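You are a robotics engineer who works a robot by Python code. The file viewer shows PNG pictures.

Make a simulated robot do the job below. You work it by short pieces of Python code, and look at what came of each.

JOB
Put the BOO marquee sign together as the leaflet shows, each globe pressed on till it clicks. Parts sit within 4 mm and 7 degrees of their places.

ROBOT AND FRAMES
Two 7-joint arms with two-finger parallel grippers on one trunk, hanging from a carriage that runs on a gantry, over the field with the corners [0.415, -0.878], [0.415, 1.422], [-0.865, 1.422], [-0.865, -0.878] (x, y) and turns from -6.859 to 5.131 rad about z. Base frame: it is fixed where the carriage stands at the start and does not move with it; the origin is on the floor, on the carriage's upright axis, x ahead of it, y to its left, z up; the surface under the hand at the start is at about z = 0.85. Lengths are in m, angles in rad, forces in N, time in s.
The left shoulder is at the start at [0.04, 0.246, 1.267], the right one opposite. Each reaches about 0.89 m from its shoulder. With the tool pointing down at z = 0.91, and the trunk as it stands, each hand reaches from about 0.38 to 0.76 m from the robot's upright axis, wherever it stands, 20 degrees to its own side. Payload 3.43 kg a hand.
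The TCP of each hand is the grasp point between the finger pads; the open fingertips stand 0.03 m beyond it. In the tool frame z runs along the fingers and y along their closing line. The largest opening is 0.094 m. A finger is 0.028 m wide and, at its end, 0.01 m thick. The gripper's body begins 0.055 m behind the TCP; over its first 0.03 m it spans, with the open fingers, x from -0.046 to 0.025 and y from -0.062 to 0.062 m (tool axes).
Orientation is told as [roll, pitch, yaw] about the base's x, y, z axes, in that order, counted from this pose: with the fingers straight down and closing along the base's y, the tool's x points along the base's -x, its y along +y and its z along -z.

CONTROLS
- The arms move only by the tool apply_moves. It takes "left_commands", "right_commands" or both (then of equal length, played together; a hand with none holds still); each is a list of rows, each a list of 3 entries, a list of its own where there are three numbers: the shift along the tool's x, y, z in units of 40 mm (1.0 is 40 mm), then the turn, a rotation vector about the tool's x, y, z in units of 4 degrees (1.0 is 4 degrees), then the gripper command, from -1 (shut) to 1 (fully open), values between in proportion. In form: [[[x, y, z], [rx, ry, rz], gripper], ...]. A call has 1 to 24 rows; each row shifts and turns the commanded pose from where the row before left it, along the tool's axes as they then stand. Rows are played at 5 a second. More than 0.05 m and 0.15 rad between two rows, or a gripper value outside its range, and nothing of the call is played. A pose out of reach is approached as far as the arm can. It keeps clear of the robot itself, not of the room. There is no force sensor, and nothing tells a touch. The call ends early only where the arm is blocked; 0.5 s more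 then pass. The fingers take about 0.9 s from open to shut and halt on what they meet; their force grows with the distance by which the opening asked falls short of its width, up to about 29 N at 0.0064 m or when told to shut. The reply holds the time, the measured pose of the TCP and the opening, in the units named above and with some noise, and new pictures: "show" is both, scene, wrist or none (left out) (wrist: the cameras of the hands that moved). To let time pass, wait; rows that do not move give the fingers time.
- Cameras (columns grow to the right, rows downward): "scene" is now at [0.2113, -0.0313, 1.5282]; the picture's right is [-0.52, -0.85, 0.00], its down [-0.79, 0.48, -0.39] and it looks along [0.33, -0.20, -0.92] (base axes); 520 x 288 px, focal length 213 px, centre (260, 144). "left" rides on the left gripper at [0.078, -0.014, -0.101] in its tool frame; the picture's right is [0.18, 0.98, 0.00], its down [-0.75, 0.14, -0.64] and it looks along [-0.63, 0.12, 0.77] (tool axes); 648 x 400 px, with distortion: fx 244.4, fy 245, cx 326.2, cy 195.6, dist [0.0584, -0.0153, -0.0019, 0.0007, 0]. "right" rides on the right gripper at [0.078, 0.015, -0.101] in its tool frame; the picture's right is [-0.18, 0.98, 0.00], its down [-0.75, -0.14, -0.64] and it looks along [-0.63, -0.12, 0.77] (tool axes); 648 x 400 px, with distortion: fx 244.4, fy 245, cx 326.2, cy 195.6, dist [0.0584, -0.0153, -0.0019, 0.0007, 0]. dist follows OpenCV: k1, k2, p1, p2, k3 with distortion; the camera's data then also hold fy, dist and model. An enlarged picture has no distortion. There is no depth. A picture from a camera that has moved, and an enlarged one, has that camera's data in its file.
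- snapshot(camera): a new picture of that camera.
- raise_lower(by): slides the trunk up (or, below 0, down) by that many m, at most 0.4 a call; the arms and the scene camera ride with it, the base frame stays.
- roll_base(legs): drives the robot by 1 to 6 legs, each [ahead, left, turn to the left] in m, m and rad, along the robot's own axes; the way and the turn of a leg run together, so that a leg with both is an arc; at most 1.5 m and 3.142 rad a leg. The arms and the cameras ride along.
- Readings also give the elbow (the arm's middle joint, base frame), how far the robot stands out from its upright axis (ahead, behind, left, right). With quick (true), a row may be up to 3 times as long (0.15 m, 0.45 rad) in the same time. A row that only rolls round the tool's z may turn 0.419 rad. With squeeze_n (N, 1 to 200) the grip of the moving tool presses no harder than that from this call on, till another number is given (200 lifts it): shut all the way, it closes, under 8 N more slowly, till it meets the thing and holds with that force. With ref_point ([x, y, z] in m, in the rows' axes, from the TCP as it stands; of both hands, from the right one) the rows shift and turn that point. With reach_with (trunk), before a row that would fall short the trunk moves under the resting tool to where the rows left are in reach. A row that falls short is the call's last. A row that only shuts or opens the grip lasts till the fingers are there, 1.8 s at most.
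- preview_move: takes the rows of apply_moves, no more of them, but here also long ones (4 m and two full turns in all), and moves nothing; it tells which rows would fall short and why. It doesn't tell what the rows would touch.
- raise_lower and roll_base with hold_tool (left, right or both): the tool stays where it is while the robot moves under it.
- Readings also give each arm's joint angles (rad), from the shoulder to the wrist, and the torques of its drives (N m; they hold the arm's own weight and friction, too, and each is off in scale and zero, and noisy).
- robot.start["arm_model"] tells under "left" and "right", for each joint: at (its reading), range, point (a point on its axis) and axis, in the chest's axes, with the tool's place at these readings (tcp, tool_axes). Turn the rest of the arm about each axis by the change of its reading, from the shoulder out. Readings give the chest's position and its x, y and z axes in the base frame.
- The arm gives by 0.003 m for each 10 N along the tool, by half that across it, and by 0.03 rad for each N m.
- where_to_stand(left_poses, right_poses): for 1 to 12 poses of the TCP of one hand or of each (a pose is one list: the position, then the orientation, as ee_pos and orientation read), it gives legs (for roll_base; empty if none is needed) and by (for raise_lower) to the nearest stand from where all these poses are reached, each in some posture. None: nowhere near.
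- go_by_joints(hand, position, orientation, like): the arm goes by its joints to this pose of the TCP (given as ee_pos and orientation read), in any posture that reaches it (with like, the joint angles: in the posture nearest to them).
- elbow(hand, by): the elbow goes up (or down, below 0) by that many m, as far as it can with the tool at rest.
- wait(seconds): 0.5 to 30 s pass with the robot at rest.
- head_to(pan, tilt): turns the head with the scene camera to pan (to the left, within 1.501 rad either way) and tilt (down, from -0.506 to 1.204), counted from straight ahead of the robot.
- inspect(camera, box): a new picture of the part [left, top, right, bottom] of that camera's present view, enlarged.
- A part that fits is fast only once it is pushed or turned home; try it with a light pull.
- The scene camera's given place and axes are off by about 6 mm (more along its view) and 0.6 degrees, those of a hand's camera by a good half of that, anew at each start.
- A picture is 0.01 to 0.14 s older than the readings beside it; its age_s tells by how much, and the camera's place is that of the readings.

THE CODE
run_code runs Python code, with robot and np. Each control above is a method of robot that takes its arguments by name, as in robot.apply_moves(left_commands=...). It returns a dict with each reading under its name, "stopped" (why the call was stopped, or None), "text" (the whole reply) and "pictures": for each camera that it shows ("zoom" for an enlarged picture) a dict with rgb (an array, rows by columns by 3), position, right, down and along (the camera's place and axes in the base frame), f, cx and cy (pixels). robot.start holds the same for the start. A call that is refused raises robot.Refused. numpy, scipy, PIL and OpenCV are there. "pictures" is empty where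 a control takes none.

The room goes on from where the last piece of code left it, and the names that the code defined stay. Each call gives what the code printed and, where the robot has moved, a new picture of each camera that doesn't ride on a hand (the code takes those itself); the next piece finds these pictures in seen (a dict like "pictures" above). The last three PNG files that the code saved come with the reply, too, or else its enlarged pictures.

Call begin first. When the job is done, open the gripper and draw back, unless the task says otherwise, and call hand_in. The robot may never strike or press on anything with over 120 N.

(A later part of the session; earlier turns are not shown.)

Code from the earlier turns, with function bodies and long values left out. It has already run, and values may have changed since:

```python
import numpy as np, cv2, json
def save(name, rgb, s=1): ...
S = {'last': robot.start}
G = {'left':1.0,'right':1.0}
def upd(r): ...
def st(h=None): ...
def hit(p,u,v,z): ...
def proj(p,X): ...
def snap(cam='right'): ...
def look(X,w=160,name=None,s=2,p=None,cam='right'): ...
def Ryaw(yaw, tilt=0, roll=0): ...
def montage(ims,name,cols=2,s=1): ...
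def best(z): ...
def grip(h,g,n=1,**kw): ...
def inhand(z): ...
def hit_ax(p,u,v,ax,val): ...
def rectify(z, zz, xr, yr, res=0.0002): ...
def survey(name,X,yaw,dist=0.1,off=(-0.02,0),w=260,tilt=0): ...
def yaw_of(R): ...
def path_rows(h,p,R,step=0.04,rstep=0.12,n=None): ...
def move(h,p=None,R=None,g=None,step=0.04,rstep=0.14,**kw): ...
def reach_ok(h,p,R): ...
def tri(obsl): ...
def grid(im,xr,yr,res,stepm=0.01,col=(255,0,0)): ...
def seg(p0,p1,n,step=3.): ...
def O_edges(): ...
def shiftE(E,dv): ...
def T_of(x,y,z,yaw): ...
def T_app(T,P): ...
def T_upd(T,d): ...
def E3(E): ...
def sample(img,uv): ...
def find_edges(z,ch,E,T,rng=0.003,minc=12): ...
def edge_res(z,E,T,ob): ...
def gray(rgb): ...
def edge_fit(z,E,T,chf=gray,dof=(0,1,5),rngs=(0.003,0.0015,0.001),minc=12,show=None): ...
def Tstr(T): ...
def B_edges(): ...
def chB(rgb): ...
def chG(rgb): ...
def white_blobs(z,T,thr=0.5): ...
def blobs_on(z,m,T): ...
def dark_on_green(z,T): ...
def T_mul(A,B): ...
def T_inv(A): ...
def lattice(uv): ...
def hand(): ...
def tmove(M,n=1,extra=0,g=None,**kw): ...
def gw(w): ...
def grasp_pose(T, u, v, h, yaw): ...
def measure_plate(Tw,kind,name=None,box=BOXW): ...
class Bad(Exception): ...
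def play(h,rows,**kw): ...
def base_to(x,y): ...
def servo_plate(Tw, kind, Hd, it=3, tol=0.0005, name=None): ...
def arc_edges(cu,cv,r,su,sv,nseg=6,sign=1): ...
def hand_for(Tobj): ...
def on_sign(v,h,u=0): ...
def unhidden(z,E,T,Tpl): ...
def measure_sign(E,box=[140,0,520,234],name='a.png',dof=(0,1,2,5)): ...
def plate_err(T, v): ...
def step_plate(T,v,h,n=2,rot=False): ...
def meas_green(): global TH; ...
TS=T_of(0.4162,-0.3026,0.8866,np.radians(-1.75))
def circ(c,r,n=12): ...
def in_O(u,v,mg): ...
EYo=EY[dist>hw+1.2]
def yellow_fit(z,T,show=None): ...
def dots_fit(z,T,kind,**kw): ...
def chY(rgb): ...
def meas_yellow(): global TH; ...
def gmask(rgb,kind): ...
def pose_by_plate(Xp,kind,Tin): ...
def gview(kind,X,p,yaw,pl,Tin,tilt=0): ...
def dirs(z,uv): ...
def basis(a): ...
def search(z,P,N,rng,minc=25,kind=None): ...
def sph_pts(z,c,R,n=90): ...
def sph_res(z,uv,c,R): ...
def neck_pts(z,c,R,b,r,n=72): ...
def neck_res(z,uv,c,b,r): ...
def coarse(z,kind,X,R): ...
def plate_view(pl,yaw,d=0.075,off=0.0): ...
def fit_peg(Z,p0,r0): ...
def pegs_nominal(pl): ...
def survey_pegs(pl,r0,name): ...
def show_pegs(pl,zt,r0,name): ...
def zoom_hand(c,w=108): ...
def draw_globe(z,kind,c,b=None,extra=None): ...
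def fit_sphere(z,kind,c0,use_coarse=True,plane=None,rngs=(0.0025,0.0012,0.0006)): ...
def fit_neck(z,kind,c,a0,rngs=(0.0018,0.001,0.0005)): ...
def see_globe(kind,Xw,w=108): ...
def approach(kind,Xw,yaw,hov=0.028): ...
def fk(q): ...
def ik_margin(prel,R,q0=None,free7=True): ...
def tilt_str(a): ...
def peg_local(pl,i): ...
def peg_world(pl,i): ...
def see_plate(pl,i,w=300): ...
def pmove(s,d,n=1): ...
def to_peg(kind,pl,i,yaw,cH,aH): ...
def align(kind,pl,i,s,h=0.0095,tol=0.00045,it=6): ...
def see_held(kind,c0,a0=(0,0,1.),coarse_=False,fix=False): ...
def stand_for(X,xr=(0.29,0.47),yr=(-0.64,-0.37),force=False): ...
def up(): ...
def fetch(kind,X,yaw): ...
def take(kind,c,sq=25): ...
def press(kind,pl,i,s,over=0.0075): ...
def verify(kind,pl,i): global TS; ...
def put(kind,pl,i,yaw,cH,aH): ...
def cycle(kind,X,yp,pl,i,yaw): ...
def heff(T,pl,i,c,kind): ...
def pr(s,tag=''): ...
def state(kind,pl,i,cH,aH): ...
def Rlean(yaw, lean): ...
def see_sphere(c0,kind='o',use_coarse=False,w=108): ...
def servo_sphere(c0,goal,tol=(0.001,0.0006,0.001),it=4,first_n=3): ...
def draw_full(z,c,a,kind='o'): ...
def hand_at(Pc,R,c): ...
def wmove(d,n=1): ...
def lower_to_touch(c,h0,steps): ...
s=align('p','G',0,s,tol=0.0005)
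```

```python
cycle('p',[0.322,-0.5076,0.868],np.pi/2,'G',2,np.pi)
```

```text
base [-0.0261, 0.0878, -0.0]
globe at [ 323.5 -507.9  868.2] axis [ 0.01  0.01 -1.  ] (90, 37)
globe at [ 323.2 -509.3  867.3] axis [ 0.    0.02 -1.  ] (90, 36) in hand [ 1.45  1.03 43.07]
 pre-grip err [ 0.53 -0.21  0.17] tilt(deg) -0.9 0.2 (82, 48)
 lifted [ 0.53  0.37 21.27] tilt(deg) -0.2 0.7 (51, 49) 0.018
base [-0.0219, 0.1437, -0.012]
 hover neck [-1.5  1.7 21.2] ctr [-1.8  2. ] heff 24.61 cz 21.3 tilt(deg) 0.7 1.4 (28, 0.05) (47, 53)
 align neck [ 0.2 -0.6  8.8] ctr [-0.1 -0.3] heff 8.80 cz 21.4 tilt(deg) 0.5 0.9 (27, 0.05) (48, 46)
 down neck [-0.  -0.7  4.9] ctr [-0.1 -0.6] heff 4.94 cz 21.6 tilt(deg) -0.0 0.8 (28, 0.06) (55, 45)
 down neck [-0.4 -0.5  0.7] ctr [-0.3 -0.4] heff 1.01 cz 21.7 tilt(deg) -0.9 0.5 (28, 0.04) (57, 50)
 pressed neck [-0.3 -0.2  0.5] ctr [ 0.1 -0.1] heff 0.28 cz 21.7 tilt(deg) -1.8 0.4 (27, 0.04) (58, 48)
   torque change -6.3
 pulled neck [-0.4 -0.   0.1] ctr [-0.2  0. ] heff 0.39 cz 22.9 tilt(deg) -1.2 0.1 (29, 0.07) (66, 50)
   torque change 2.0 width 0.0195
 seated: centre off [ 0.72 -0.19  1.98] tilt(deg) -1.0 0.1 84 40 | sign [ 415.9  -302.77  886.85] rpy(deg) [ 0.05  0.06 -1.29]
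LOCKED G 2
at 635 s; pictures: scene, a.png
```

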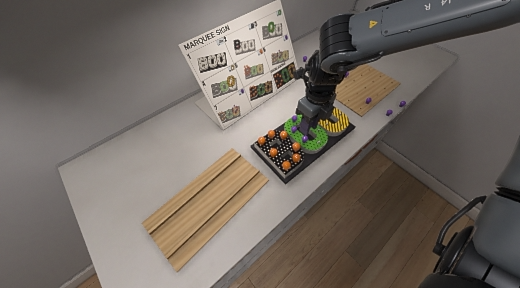

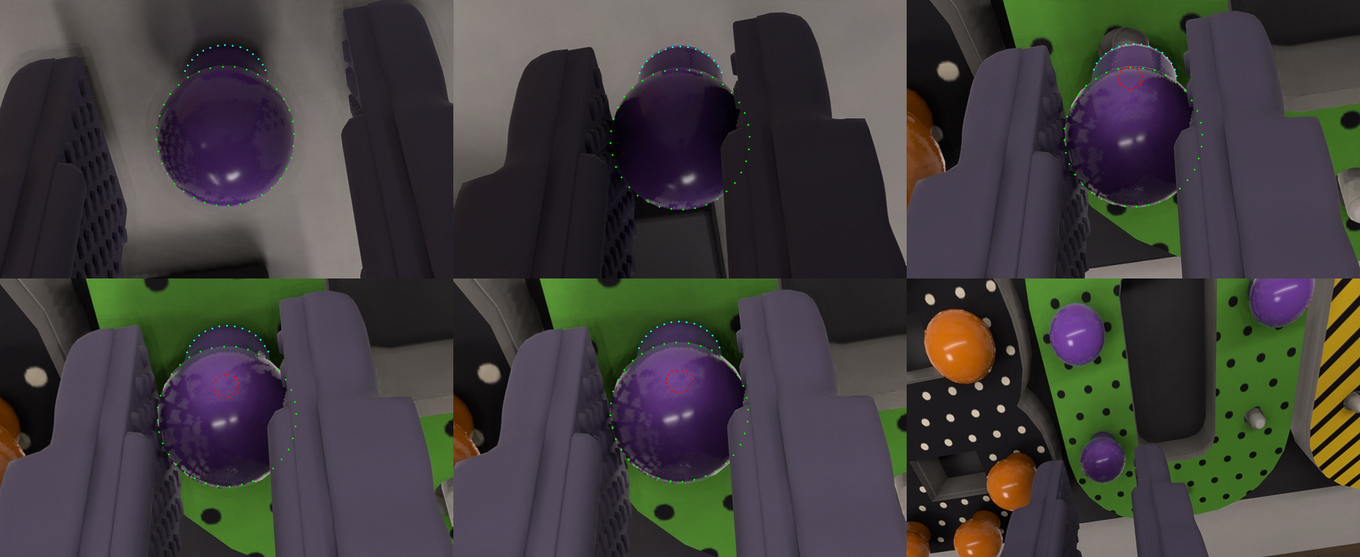

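```python
cycle('p',[0.2814,-0.6231,0.868],np.pi,'G',4,np.pi)
```

```text
base [-0.0409, -0.0207, -0.004]
globe at [ 282.7 -624.5  869.5] axis [-0.    0.01 -1.  ] (83, 37)
globe at [ 282.4 -623.8  868.5] axis [-0.01  0.02 -1.  ] (88, 44) in hand [-0.19  0.73 43.  ]
 pre-grip err [0.34 0.54 1.69] tilt(deg) -1.4 -0.2 (83, 47)
 pre-grip err [-0.24 -0.03  0.24] tilt(deg) -1.3 -0.4 (79, 50)
 lifted [-0.24  0.48 21.43] tilt(deg) -1.3 0.2 (56, 49) 0.0179
base [-0.0408, 0.0776, -0.004]
 hover neck [ 0.1  0.2 19.4] ctr [0.1 0.2] heff 19.32 cz 21.5 tilt(deg) -0.1 0.1 (23, 0.04) (51, 47)
 align neck [-1.1  0.9  9.8] ctr [-0.9  0.8] heff 11.42 cz 21.5 tilt(deg) -0.6 -0.1 (23, 0.06) (55, 39)
 align neck [-0.2  0.2  9.8] ctr [-0.2  0.2] heff 10.08 cz 21.5 tilt(deg) -0.4 0.2 (21, 0.07) (48, 39)
 down neck [0.  0.  4.1] ctr [-0.  0.] heff 4.16 cz 21.4 tilt(deg) 0.1 0.1 (21, 0.06) (58, 40)
 down neck [-0.2  0.1  1.5] ctr [0.1 0.1] heff 1.37 cz 21.4 tilt(deg) -0.9 0.0 (23, 0.07) (58, 50)
 pressed neck [-0.1  0.   1.3] ctr [0.3 0. ] heff 0.88 cz 21.4 tilt(deg) -1.6 -0.2 (22, 0.07) (55, 49)
   torque change -6.6
 pulled neck [-0.  -0.1  1. ] ctr [ 0.2 -0.1] heff 0.62 cz 22.3 tilt(deg) -0.9 -0.0 (22, 0.06) (67, 50)
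   torque change 1.2 width 0.0195
 seated: centre off [ 0.69 -0.18  2.03] tilt(deg) -1.1 0.3 83 41 | sign [ 415.09 -302.58  886.94] rpy(deg) [ 0.   -0.01 -1.34]
LOCKED G 4
at 662 s; pictures: scene, a.png
```

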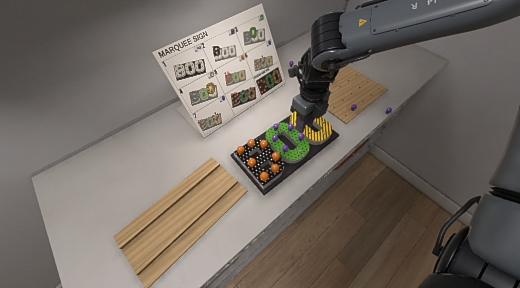

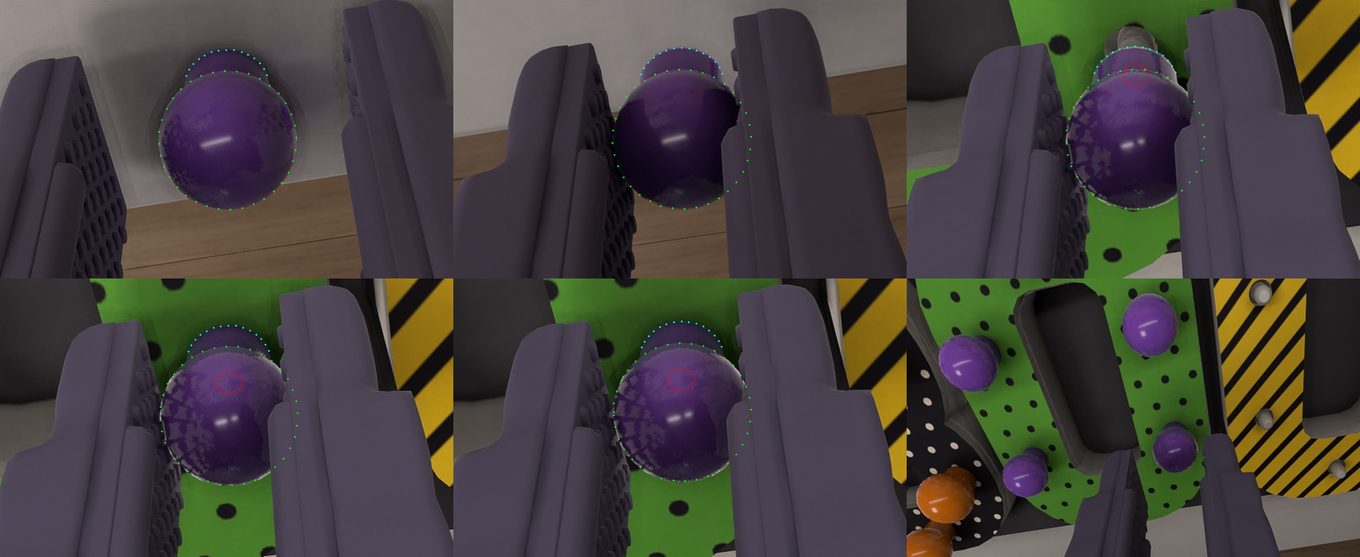

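```python
cycle('p',[0.2713,-0.7034,0.868],np.pi,'G',3,np.pi)
```

```text
base [-0.0494, -0.1088, -0.003]
globe at [ 273.3 -705.8  869. ] axis [-0.01  0.01 -1.  ] (82, 34)
globe at [ 273.4 -705.   868.6] axis [-0.02  0.02 -1.  ] (88, 41) in hand [ 0.29  0.25 44.42]
 pre-grip err [-0.41 -0.77 -0.06] tilt(deg) -1.4 -0.4 (82, 49)
 pre-grip err [-1.21 -0.07  1.19] tilt(deg) -1.5 -0.4 (87, 48)
 lifted [-1.21  0.36 22.9 ] tilt(deg) -1.1 1.0 (59, 48) 0.0179
base [-0.0514, 0.1018, -0.004]
 hover neck [ 0.4  1.  20.2] ctr [0.3 1.2] heff 20.05 cz 22.8 tilt(deg) 0.1 0.8 (30, 0.06) (59, 41)
 align neck [-0.3  0.1  9.8] ctr [-0.4  0.2] heff 10.40 cz 22.8 tilt(deg) -0.1 0.5 (24, 0.06) (50, 40)
 down neck [ 0.4 -0.6  4.6] ctr [ 0.3 -0.4] heff 4.09 cz 22.9 tilt(deg) 0.3 0.7 (25, 0.06) (52, 42)
 down neck [ 0.3 -0.7  0.8] ctr [ 0.4 -0.6] heff -0.04 cz 22.9 tilt(deg) -0.6 0.4 (24, 0.06) (65, 52)
 pressed neck [-0.1 -0.7  0.6] ctr [ 0.2 -0.7] heff 0.11 cz 22.8 tilt(deg) -0.9 -0.2 (24, 0.07) (63, 51)
   torque change -6.6
 pulled neck [-0.1 -0.1  0.8] ctr [ 0.1 -0.2] heff 0.55 cz 23.3 tilt(deg) -0.8 -0.4 (24, 0.08) (70, 51)
   torque change 1.6 width 0.0195
 seated: centre off [ 0.44 -0.18  1.33] tilt(deg) -1.1 0.2 87 42 | sign [ 415.44 -303.07  887.9 ] rpy(deg) [-0.05  0.04 -1.34]
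LOCKED G 3
at 689 s; pictures: scene, a.png
```

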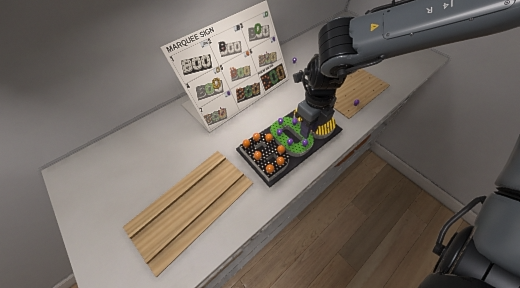

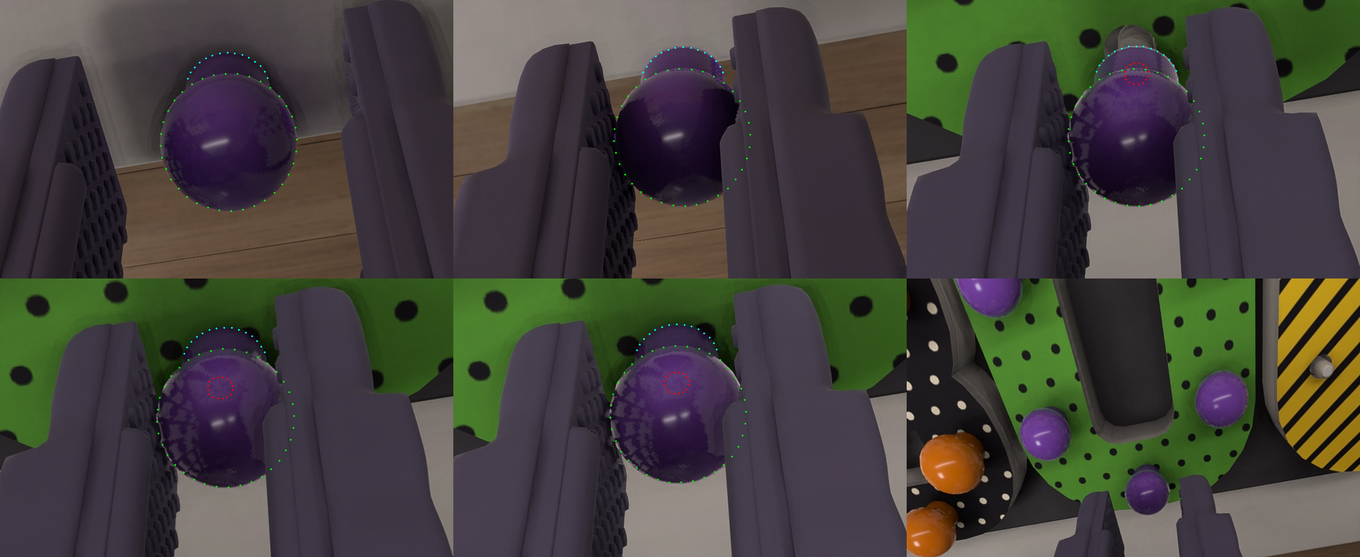

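```python
up(); stand_for([0.37,-0.61,0.875])
move('right',[0.33,-0.66,0.96],Ryaw(np.pi/2),g=1)
za=best(look([0.363,-0.615,0.868],108))
move('right',[0.30,-0.62,0.96],Ryaw(0.3))
zb=best(look([0.363,-0.615,0.868],108))
montage([za['rgb'],zb['rgb']],'a.png')
```

```text
base [-0.0472, -0.0057, -0.004]
at 698 s; pictures: scene, a.png
```

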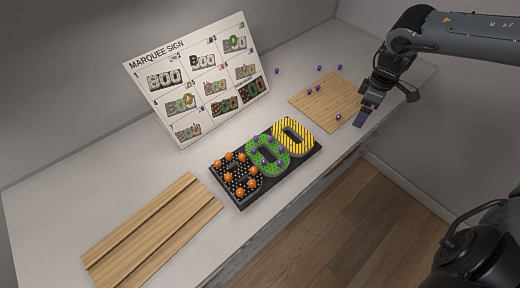

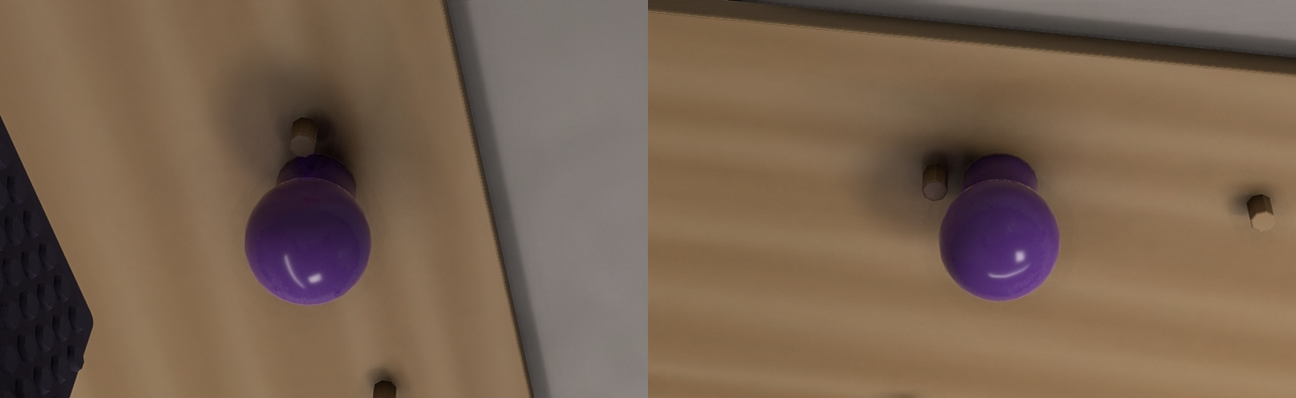

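```python
top,e=tri([(za,303,145),(zb,935-648,189)]); bot,e2=tri([(za,305,128),(zb,936-648,175)]); cen,e3=tri([(za,308,241),(zb,999-648,240)]); print(top,bot,cen,e,e2,e3)
assert top[2]-bot[2]<0.0075
cH,aH=fetch('p',cen,np.pi/2)
s=to_peg('p','Y',0,0.0,cH,aH)
s=align('p','Y',0,s,tol=0.0005)
def yover(s):
    im=s['zp']['rgb'].copy()
    for u,v in proj(s['zp'],T_app(s['T'],E3(EYo)[0])): cv2.circle(im,(int(round(u)),int(round(v))),1,(255,0,0),-1)
    for u,v in proj(s['zp'],T_app(s['T'],pegs_nominal('Y')*[1,1,0]+[0,0,0.007])): cv2.circle(im,(int(round(u)),int(round(v))),2,(0,0,255),-1)
    return im
montage(S['pick_ims']+[s['im'],yover(s)],'a.png')
```

```text
[ 0.3652 -0.6218  0.8619] [ 0.3654 -0.6219  0.8572] [ 0.3663 -0.6109  0.8726] 0.0003776071469091775 0.0006223017573153207 0.00042020368681750046
globe at [ 366.8 -611.3  873.6] axis [ 0.01  0.   -1.  ] (89, 37)
globe at [ 365.7 -611.8  875.1] axis [ 0.   -0.01 -1.  ] (90, 42) in hand [-0.09 -1.41 43.19]
 pre-grip err [0.64 0.09 1.06] tilt(deg) 0.6 0.2 (82, 47)
 lifted [ 0.64  0.3  22.43] tilt(deg) 0.2 0.9 (45, 51) 0.018
base [0.025, -0.0075, -0.003]
 hover neck [ 3.1  0.1 18.5] ctr [ 3.3 -0.4] heff 23.79 cz 22.6 tilt(deg) 0.5 1.9 (365, 707, 0.053) (48, 46)
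 align neck [-0.7  1.  10.5] ctr [-0.4  0.7] heff 9.60 cz 22.5 tilt(deg) 0.7 1.4 (342, 707, 0.056) (45, 48)
 align neck [0.  0.3 9.4] ctr [0.3 0.1] heff 9.86 cz 22.4 tilt(deg) 0.8 0.8 (330, 707, 0.057) (52, 49)
at 716 s; pictures: scene, a.png
```

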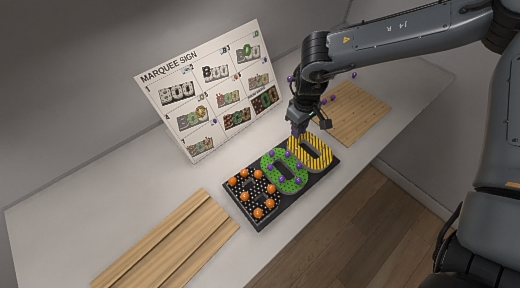

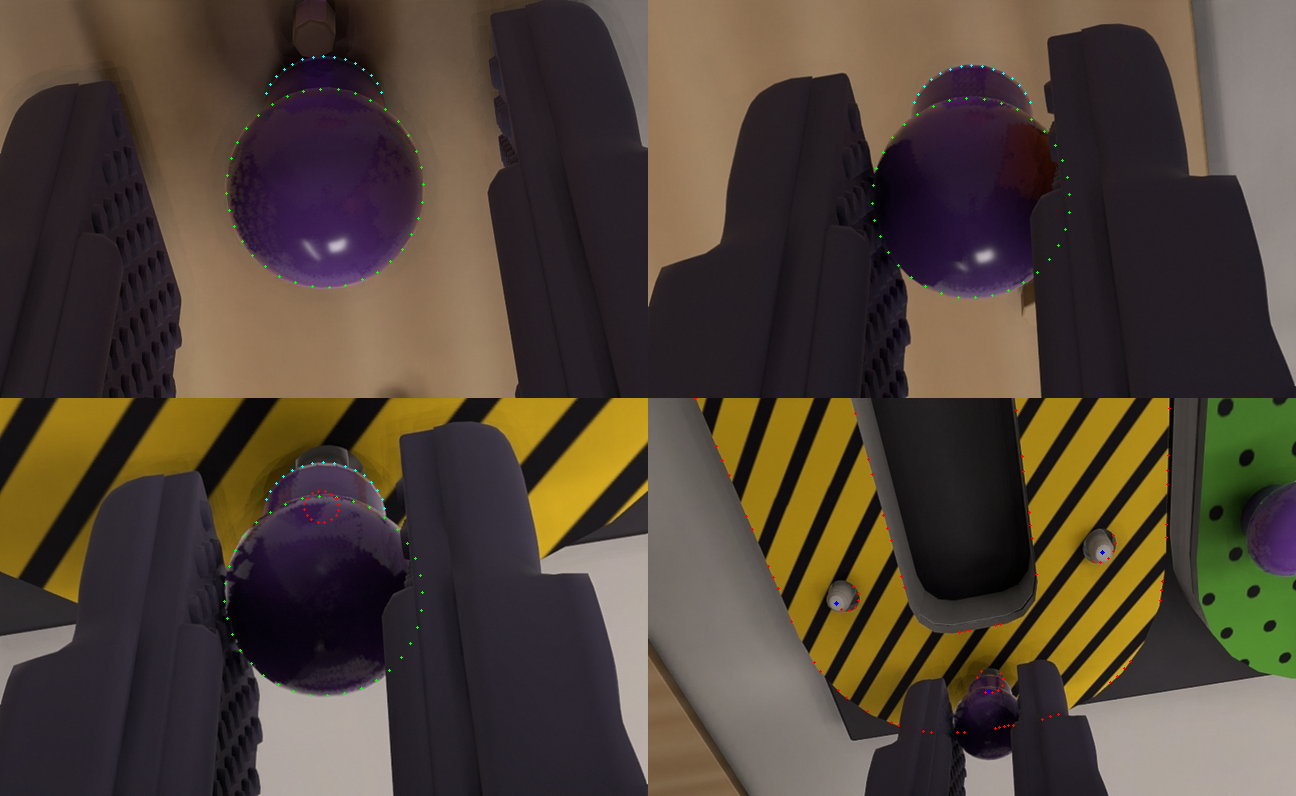

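```python
_yf=yellow_fit
def yellow_fit(z,T,show=None):
    best_=None
    for d in ((0,0),(2.5,0),(-2.5,0),(0,2.5),(0,-2.5)):
        try: r=_yf(z,(T[0]+T[1]@np.array([d[0],d[1],0])/1000,T[1]))
        except Exception: continue
        if best_ is None or r[1][0]>best_[1][0]: best_=r
        if best_[1][0]>230 and best_[1][2]<0.11: break
    return best_
press('p','Y',0,s)
```

```text
down neck [ 0.1 -0.5  4.6] ctr [ 0.4 -0.7] heff 5.45 cz 22.4 tilt(deg) 0.9 1.0 (321, 707, 0.053) (52, 53)
 down neck [ 0.1 -0.5  1.8] ctr [ 0.3 -0.6] heff 2.46 cz 22.5 tilt(deg) 0.7 0.6 (321, 707, 0.054) (50, 52)
 pressed neck [0.2 0.  0.2] ctr [ 0.3 -0.3] heff 0.75 cz 22.5 tilt(deg) 0.3 0.9 (319, 707, 0.055) (52, 45)
   torque change -6.6
 pulled neck [0.1 0.1 0.4] ctr [ 0.2 -0. ] heff 0.74 cz 22.7 tilt(deg) 0.3 0.3 (310, 707, 0.053) (63, 51)
   torque change 1.8 width 0.0192
 seated: centre off [-0.48  0.21  1.73] tilt(deg) 0.7 0.1 79 40 | sign [ 414.2  -303.05  886.5 ] rpy(deg) [ 0.14 -0.06 -1.48]
LOCKED Y 0
at 724 s; pictures: scene, a.png
```

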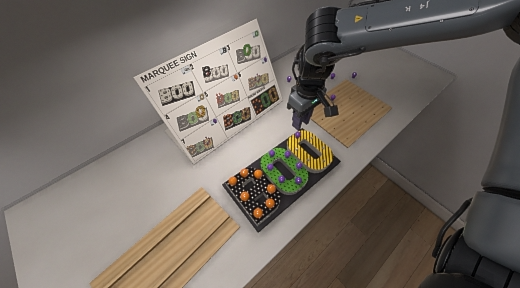

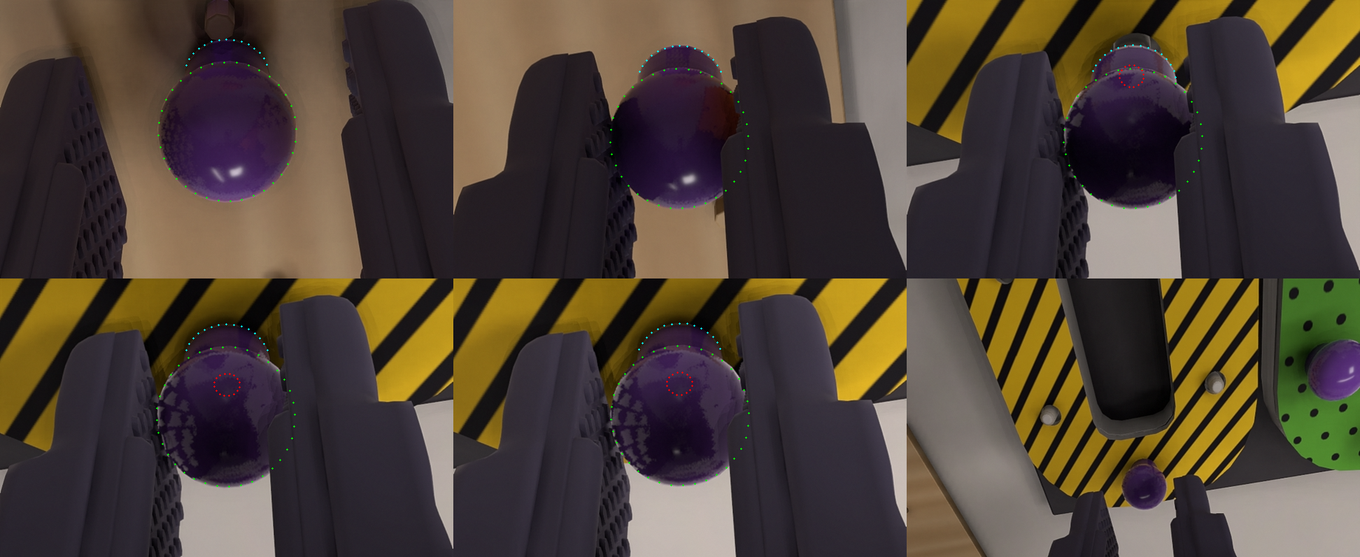

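```python
cycle('p',[0.5167,-0.6728,0.874],1.39,'Y',1,0.0)
```

```text
base [0.0747, -0.0719, -0.012]
globe at [ 517.2 -673.4  875.1] axis [ 0.01  0.02 -1.  ] (89, 35)
globe at [ 517.7 -673.8  875. ] axis [ 0. -0. -1.] (89, 41) in hand [-0.33 -0.29 43.35]
 pre-grip err [-0.62  1.19  1.13] tilt(deg) 0.6 -0.1 (85, 41)
 pre-grip err [-0.69  1.12  0.21] tilt(deg) 0.7 -0.0 (78, 44)
 pre-grip err [ 0.37 -0.52  0.13] tilt(deg) 0.4 0.1 (84, 41)
 lifted [ 0.37  0.5  21.63] tilt(deg) -0.3 -0.1 (56, 51) 0.0182
base [0.0717, 0.0307, -0.01]
 hover neck [ 0.6 -1.4 19.2] ctr [ 0.6 -1.7] heff 20.69 cz 21.7 tilt(deg) 0.4 1.0 (385, 707, 0.053) (48, 49)
 align neck [ 0.7  0.6 10. ] ctr [0.8 0.4] heff 11.18 cz 21.6 tilt(deg) 0.5 0.8 (362, 707, 0.053) (53, 46)
 align neck [-0.4  0.5  9.6] ctr [-0.2  0.1] heff 9.19 cz 21.5 tilt(deg) 0.7 1.5 (352, 707, 0.056) (39, 46)
 down neck [-0.3  0.9  4.3] ctr [0.  0.4] heff 4.29 cz 21.3 tilt(deg) 1.3 1.8 (340, 707, 0.057) (39, 54)
 down neck [-0.7  1.   2.6] ctr [-0.3  0.2] heff 2.03 cz 21.1 tilt(deg) 1.6 3.0 (337, 707, 0.052) (40, 55)
 pressed neck [-0.2  0.4  0.7] ctr [0.1 0.1] heff 0.78 cz 21.0 tilt(deg) 0.8 0.9 (333, 707, 0.053) (41, 53)
   torque change -6.2
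 pulled neck [-0.3  0.2  1.3] ctr [-0.2  0.3] heff 0.87 cz 21.6 tilt(deg) 0.5 -0.5 (339, 707, 0.052) (64, 53)
   torque change 2.3 width 0.0192
 seated: centre off [-0.58  0.37  2.16] tilt(deg) 0.5 -0.1 77 42 | sign [ 412.94 -303.33  886.3 ] rpy(deg) [ 0.14  0.01 -1.42]
LOCKED Y 1
at 755 s; pictures: scene, a.png
```

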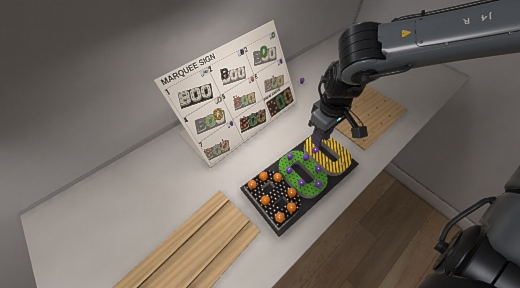

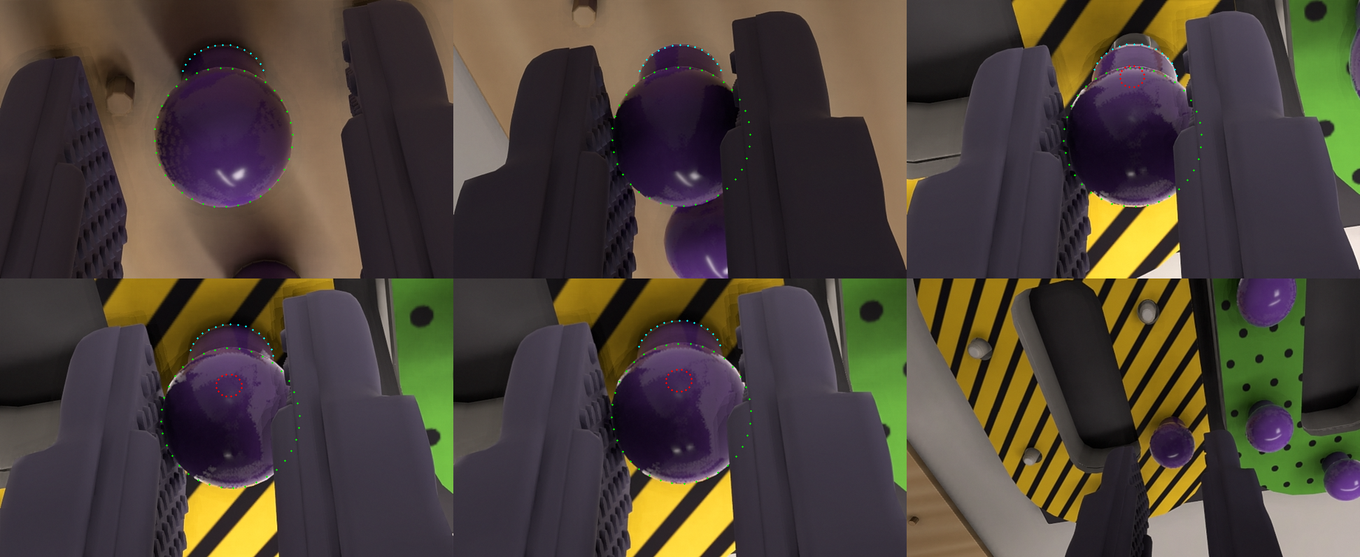

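```python
cycle('p',[0.525,-0.6315,0.8745],1.39,'Y',5,0.0)
```

```text
base [0.0815, -0.0338, -0.007]
globe at [ 525.9 -631.7  873.9] axis [ 0.    0.02 -1.  ] (88, 34)
globe at [ 525.6 -631.2  874.3] axis [ 0. -0. -1.] (88, 37) in hand [-0.02  0.49 43.64]
 pre-grip err [0.81 0.76 1.66] tilt(deg) 0.4 0.3 (86, 46)
 pre-grip err [0.07 0.34 0.66] tilt(deg) 0.3 0.3 (86, 43)
 lifted [ 0.07  0.4  22.05] tilt(deg) -0.4 0.1 (60, 49) 0.0181
 hover neck [ 2.3 -0.5 18.3] ctr [ 2.5 -0.7] heff 22.22 cz 21.8 tilt(deg) 0.8 1.2 (337, 707, 0.053) (46, 40)
 align neck [0.7 0.3 9.8] ctr [ 0.9 -0.1] heff 11.16 cz 21.8 tilt(deg) 0.9 2.0 (327, 707, 0.051) (41, 49)
 align neck [0.8 0.3 9.7] ctr [ 0.9 -0.2] heff 11.24 cz 21.8 tilt(deg) 0.8 2.0 (324, 707, 0.051) (41, 49)
 align neck [-0.5  0.2  9.6] ctr [-0.4 -0.4] heff 9.01 cz 22.0 tilt(deg) 0.4 2.3 (319, 707, 0.051) (37, 48)
 down neck [-0.9  0.1  4.8] ctr [-0.6 -0.1] heff 3.86 cz 21.7 tilt(deg) 1.0 1.0 (311, 707, 0.05) (43, 54)
 down neck [-0.8  0.   2.6] ctr [-0.6 -0.2] heff 1.74 cz 21.7 tilt(deg) 0.9 0.9 (313, 707, 0.049) (45, 54)
 pressed neck [-0.4  0.1  0.9] ctr [-0.2 -0. ] heff 0.66 cz 21.8 tilt(deg) 1.0 0.7 (310, 707, 0.051) (52, 54)
   torque change -5.1
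 pulled neck [-0.2  0.1  0.8] ctr [0.1 0. ] heff 0.90 cz 22.7 tilt(deg) 1.0 0.4 (305, 707, 0.051) (55, 54)
   torque change 2.3 width 0.0194
 seated: centre off [-0.87  0.31  2.42] tilt(deg) 0.7 0.0 80 42 | sign [ 413.69 -304.32  886.18] rpy(deg) [-0.01  0.05 -1.69]
LOCKED Y 5
at 783 s; pictures: scene, a.png
```

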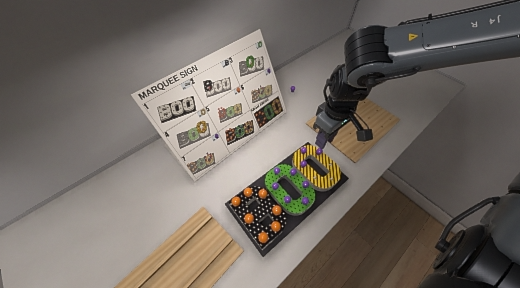

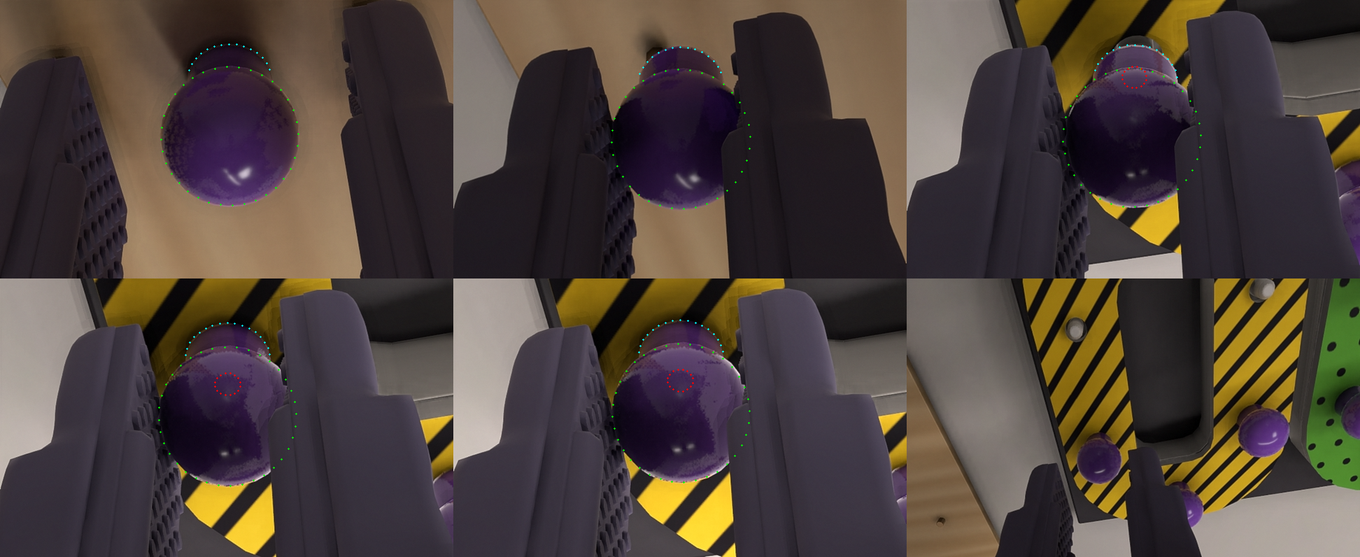

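```python
cycle('p',[0.5457,-0.8554,0.868],0.0,'Y',2,np.pi)
```

```text
base [0.0991, -0.2514, -0.007]
globe at [ 549.3 -856.5  867.9] axis [ 0.01  0.01 -1.  ] (82, 40)
globe at [ 546.7 -856.6  868.3] axis [ 0.02  0.   -1.  ] (87, 41) in hand [ 0.11  0.07 44.03]
 pre-grip err [-0.02  0.36  0.42] tilt(deg) -0.1 -0.5 (81, 51)
 lifted [-0.02  0.39 21.94] tilt(deg) -0.7 -0.3 (58, 50) 0.0181
base [0.0712, 0.0346, -0.016]
 hover neck [ 2.4 -0.5 20.4] ctr [ 2.2 -0.3] heff 16.90 cz 21.9 tilt(deg) 0.7 0.9 (349, 707, 0.051) (42, 40)
 align neck [-1.2 -0.3  9.7] ctr [-1.3 -0.3] heff 11.70 cz 21.9 tilt(deg) 0.3 0.4 (338, 707, 0.052) (48, 38)
 align neck [-0.4 -0.7  9.7] ctr [-0.5 -0.7] heff 10.29 cz 21.9 tilt(deg) 0.2 0.4 (338, 707, 0.05) (56, 38)
 align neck [0.5 0.2 8.7] ctr [0.3 0.2] heff 8.25 cz 22.0 tilt(deg) 0.6 0.4 (339, 707, 0.053) (53, 48)
 down neck [ 0.  -0.1  4.5] ctr [-0.3 -0. ] heff 4.88 cz 21.8 tilt(deg) 1.1 0.5 (332, 707, 0.052) (51, 50)
 down neck [0.4 0.4 1.9] ctr [0.2 0.4] heff 1.78 cz 21.7 tilt(deg) 0.8 0.2 (331, 707, 0.054) (50, 43)
 pressed neck [-0.   0.1  0.8] ctr [0.3 0.1] heff 0.33 cz 21.8 tilt(deg) -1.4 0.5 (326, 707, 0.053) (51, 47)
   torque change -5.2
 pulled neck [0.  0.1 0.9] ctr [0.1 0.1] heff 0.78 cz 22.2 tilt(deg) -0.3 0.4 (328, 707, 0.052) (52, 48)
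   torque change 1.8 width 0.0196
 seated: centre off [ 0.64 -0.11  1.82] tilt(deg) -0.7 0.5 80 38 | sign [ 412.4  -304.22  886.41] rpy(deg) [ 0.03 -0.01 -1.81]
LOCKED Y 2
at 813 s; pictures: scene, a.png
```

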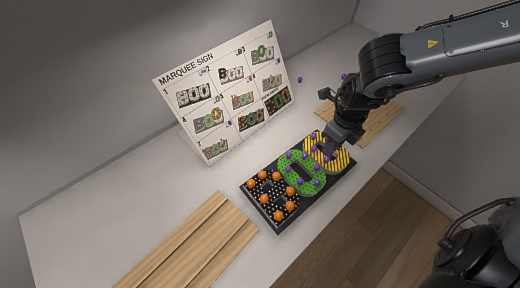

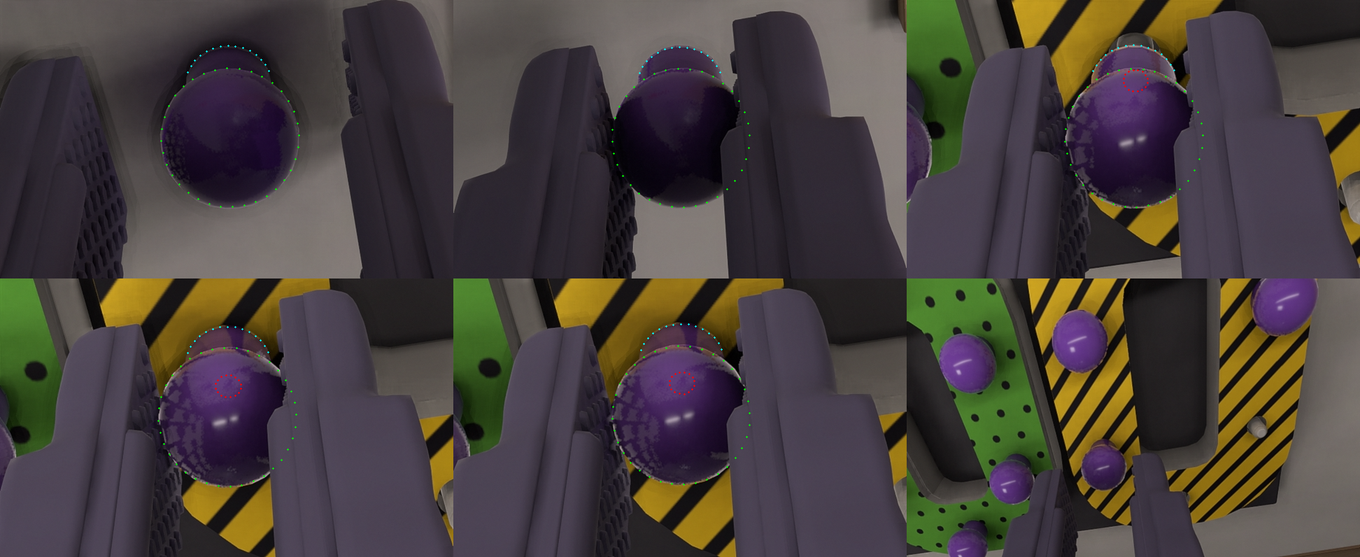

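```python
print(Tstr(TS)); TS=T_of(0.4130,-0.3040,0.8866,np.radians(-1.75))
cycle('p',[0.604,-0.783,0.868],0.0,'Y',4,np.pi)
```

```text
[ 413.57 -303.63  886.6 ] rpy(deg) [ 0.    0.   -1.58]
base [0.1557, -0.1938, -0.025]
globe at [ 603.4 -782.1  869.2] axis [ 0.01  0.01 -1.  ] (88, 38)
globe at [ 602.5 -782.6  868.9] axis [ 0.02  0.01 -1.  ] (85, 41) in hand [-0.47  0.64 43.22]
 pre-grip err [ 0.7  -0.08  1.01] tilt(deg) -0.9 -0.1 (79, 50)
 lifted [ 0.7   0.38 22.22] tilt(deg) -1.2 -0.1 (60, 49) 0.018
base [0.0603, -0.0367, -0.019]
 hover neck [ 1.1  0.1 20.1] ctr [0.9 0.1] heff 18.72 cz 22.1 tilt(deg) 0.7 -0.2 (317, 707, 0.052) (56, 33)
 align neck [-0.6  0.4  9.7] ctr [-0.6  0.5] heff 10.70 cz 22.2 tilt(deg) 0.0 0.1 (294, 707, 0.05) (53, 36)
 align neck [ 0.1 -0.1  9.7] ctr [ 0.1 -0. ] heff 9.56 cz 22.1 tilt(deg) 0.2 0.0 (302, 707, 0.052) (58, 38)
 down neck [0.9 0.5 4.3] ctr [0.7 0.6] heff 3.30 cz 22.0 tilt(deg) 0.7 -0.0 (270, 707, 0.053) (50, 50)
 down neck [-0.3 -0.   1.3] ctr [-0.  -0.1] heff 1.32 cz 22.2 tilt(deg) -0.8 -0.5 (273, 707, 0.051) (51, 46)
 pressed neck [-0.  -0.1  1.6] ctr [ 0.3 -0.1] heff 1.09 cz 21.1 tilt(deg) -1.1 -0.3 (269, 707, 0.051) (49, 45)
   torque change -4.3
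 pulled neck [ 0.1 -0.   1.5] ctr [0.4 0. ] heff 0.91 cz 22.4 tilt(deg) -1.1 -0.1 (273, 707, 0.055) (63, 46)
   torque change 2.6 width 0.0195
 seated: centre off [ 0.63 -0.19  2.39] tilt(deg) -0.6 0.4 79 39 | sign [ 412.74 -303.05  887.13] rpy(deg) [ 0.14  0.03 -1.86]
LOCKED Y 4
at 849 s; pictures: scene, a.png
```

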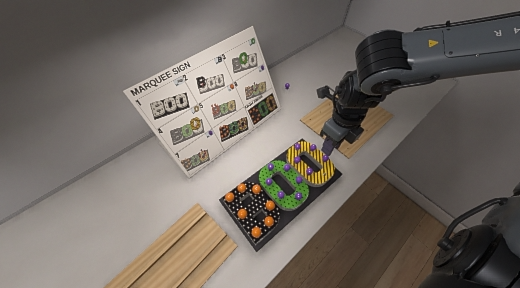

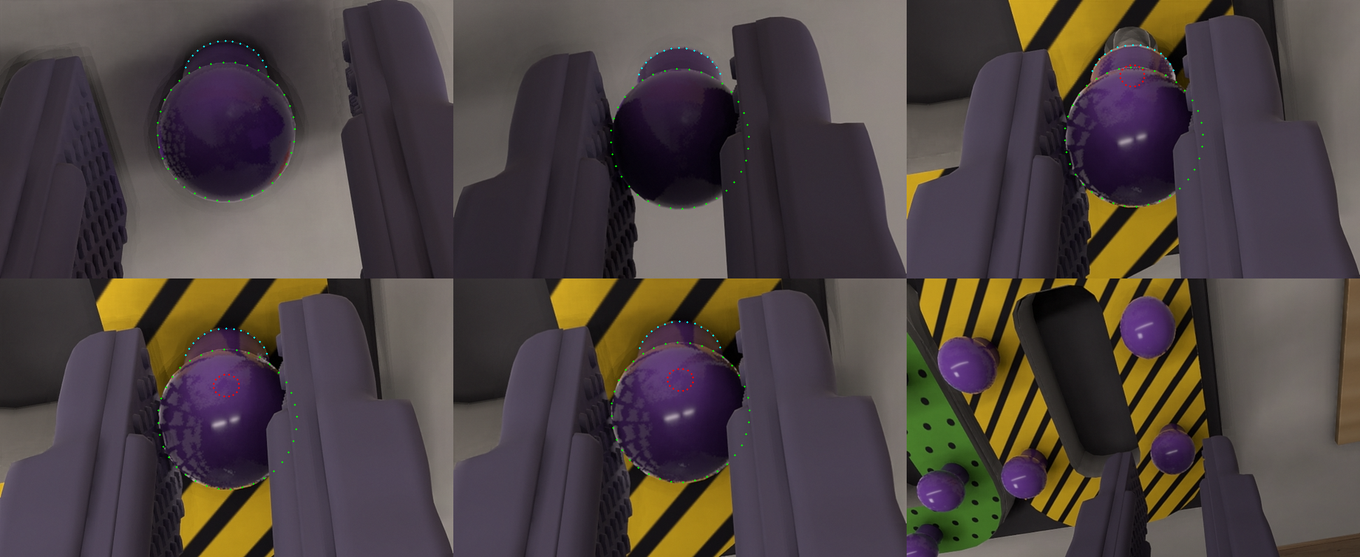

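```python
X12=np.array([0.711,-0.622,0.868])
bx,by,_=S['last']['robot x, y, heading']
move('right',[bx+0.37,-0.64,1.03],Ryaw(np.pi/2))
r=upd(robot.raise_lower(by=-0.04))
base_to(0.25,-0.09); st(); print(S['last']['stands out'])
z=best(snap()); save('a.png',z['rgb'],2)
print(reach_ok('right',[0.711,-0.622,0.95],Ryaw(np.pi/2)),reach_ok('right',[0.711,-0.622,0.889],Ryaw(np.pi/2)))
r=upd(robot.head_to(pan=-0.8,tilt=0.7))
```

```text
left [0.4347 0.4856 1.06  ] [ 0.001  0.002 -0.029] w 0.094 q [0.677, 2.461, -0.784, 2.145, -1.271, 0.597, 1.607] elb [0.1595, 0.3904, 1.3674]
right [ 0.615  -0.6947  0.9873] [ 0.004 -0.004  1.572] w 0.0254 q [-0.159, 2.103, -0.131, 1.667, -1.208, 0.497, 0.178] elb [0.3343, -0.6328, 1.3204]
t 855.2 base [0.2459, -0.0909, -0.013] chest [0.2475, -0.0893, 1.1592]
[0.427, 0.171, 0.642, 0.704]
(True, 'every row is in reach') (True, 'every row is in reach')
at 856 s; pictures: scene, a.png
```

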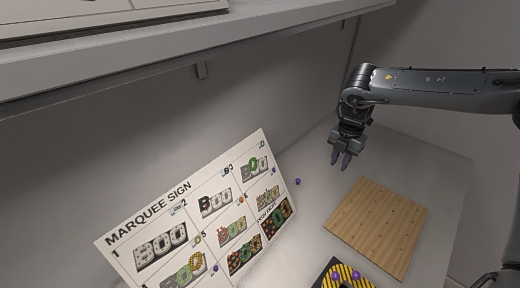

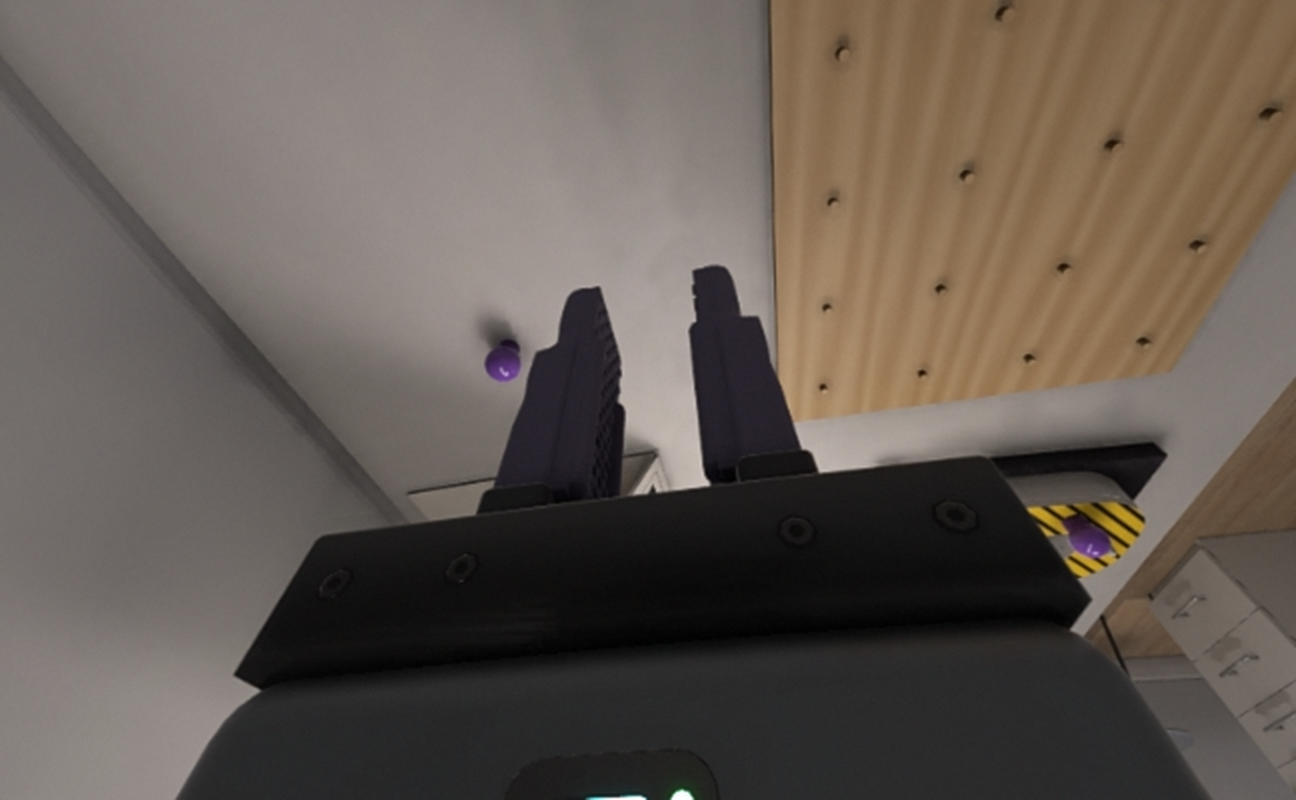

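```python
X12=hit(z,503/2,364/2,0.868); print(X12, hit(z,657/2,450/2,0.853),hit(z,409/2,492/2,0.853))
G['right']=gw(0.036)
move('right',[X12[0]-0.01,X12[1]-0.02,0.95],Ryaw(np.pi/2))
Xw,c=approach('p',X12,np.pi/2)
assert np.linalg.norm(Xw-X12)<0.02 and np.linalg.norm(c[:2])<0.006
cH,aH=take('p',c); S['held']=(cH,aH)
move('right',[0.60,-0.64,0.96],Ryaw(np.pi/2)); move('right',[0.60,-0.62,0.99],Ryaw(np.pi/2))
put('p','Y',3,np.pi,cH,aH)
```

```text
[ 0.7124 -0.6252  0.868 ] [ 0.6427 -0.5237  0.853 ] [ 0.833  -0.5149  0.853 ]
globe at [ 713.6 -625.8  868.6] axis [ 0.    0.02 -1.  ] (88, 28)
globe at [ 712.9 -626.1  868.4] axis [ 0. -0. -1.] (84, 34) in hand [ 0.76 -0.83 42.8 ]
 pre-grip err [0.3  0.73 0.54] tilt(deg) -0.2 -0.2 (73, 46)
 pre-grip err [-0.8  -0.5   0.59] tilt(deg) -0.0 -0.4 (75, 43)
 lifted [-0.8   0.45 21.09] tilt(deg) -1.0 -0.1 (51, 46) 0.0178
base [0.0336, -0.0015, -0.012]
 hover neck [-0.7 -1.9 19.2] ctr [-0.6 -1.8] heff 19.65 cz 21.1 tilt(deg) -0.0 0.6 (303, 707, 0.049) (60, 45)
 align neck [-0.2 -0.3  9.1] ctr [ 0.1 -0.1] heff 8.96 cz 21.3 tilt(deg) -1.1 0.6 (280, 707, 0.05) (58, 46)
 down neck [ 0.6 -0.4  5.4] ctr [ 0.6 -0.4] heff 4.41 cz 21.2 tilt(deg) -0.0 0.3 (268, 707, 0.049) (56, 48)
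 down neck [0.5 0.3 0.6] ctr [0.8 0.3] heff -0.46 cz 21.3 tilt(deg) -1.0 0.2 (259, 707, 0.046) (56, 50)
 pressed neck [0.5 0.2 0.6] ctr [0.8 0.3] heff -0.48 cz 21.3 tilt(deg) -1.0 0.2 (259, 707, 0.048) (52, 50)
   torque change -4.5
 pulled neck [0.  0.2 1.3] ctr [0.3 0.2] heff 0.82 cz 22.0 tilt(deg) -1.7 0.0 (263, 707, 0.048) (71, 49)
   torque change 1.3 width 0.0192
 seated: centre off [0.28 0.1  1.28] tilt(deg) -1.1 0.2 78 41 | sign [ 412.55 -303.29  887.62] rpy(deg) [ 0.11  0.02 -1.59]
LOCKED Y 3
at 884 s; pictures: scene, a.png
```

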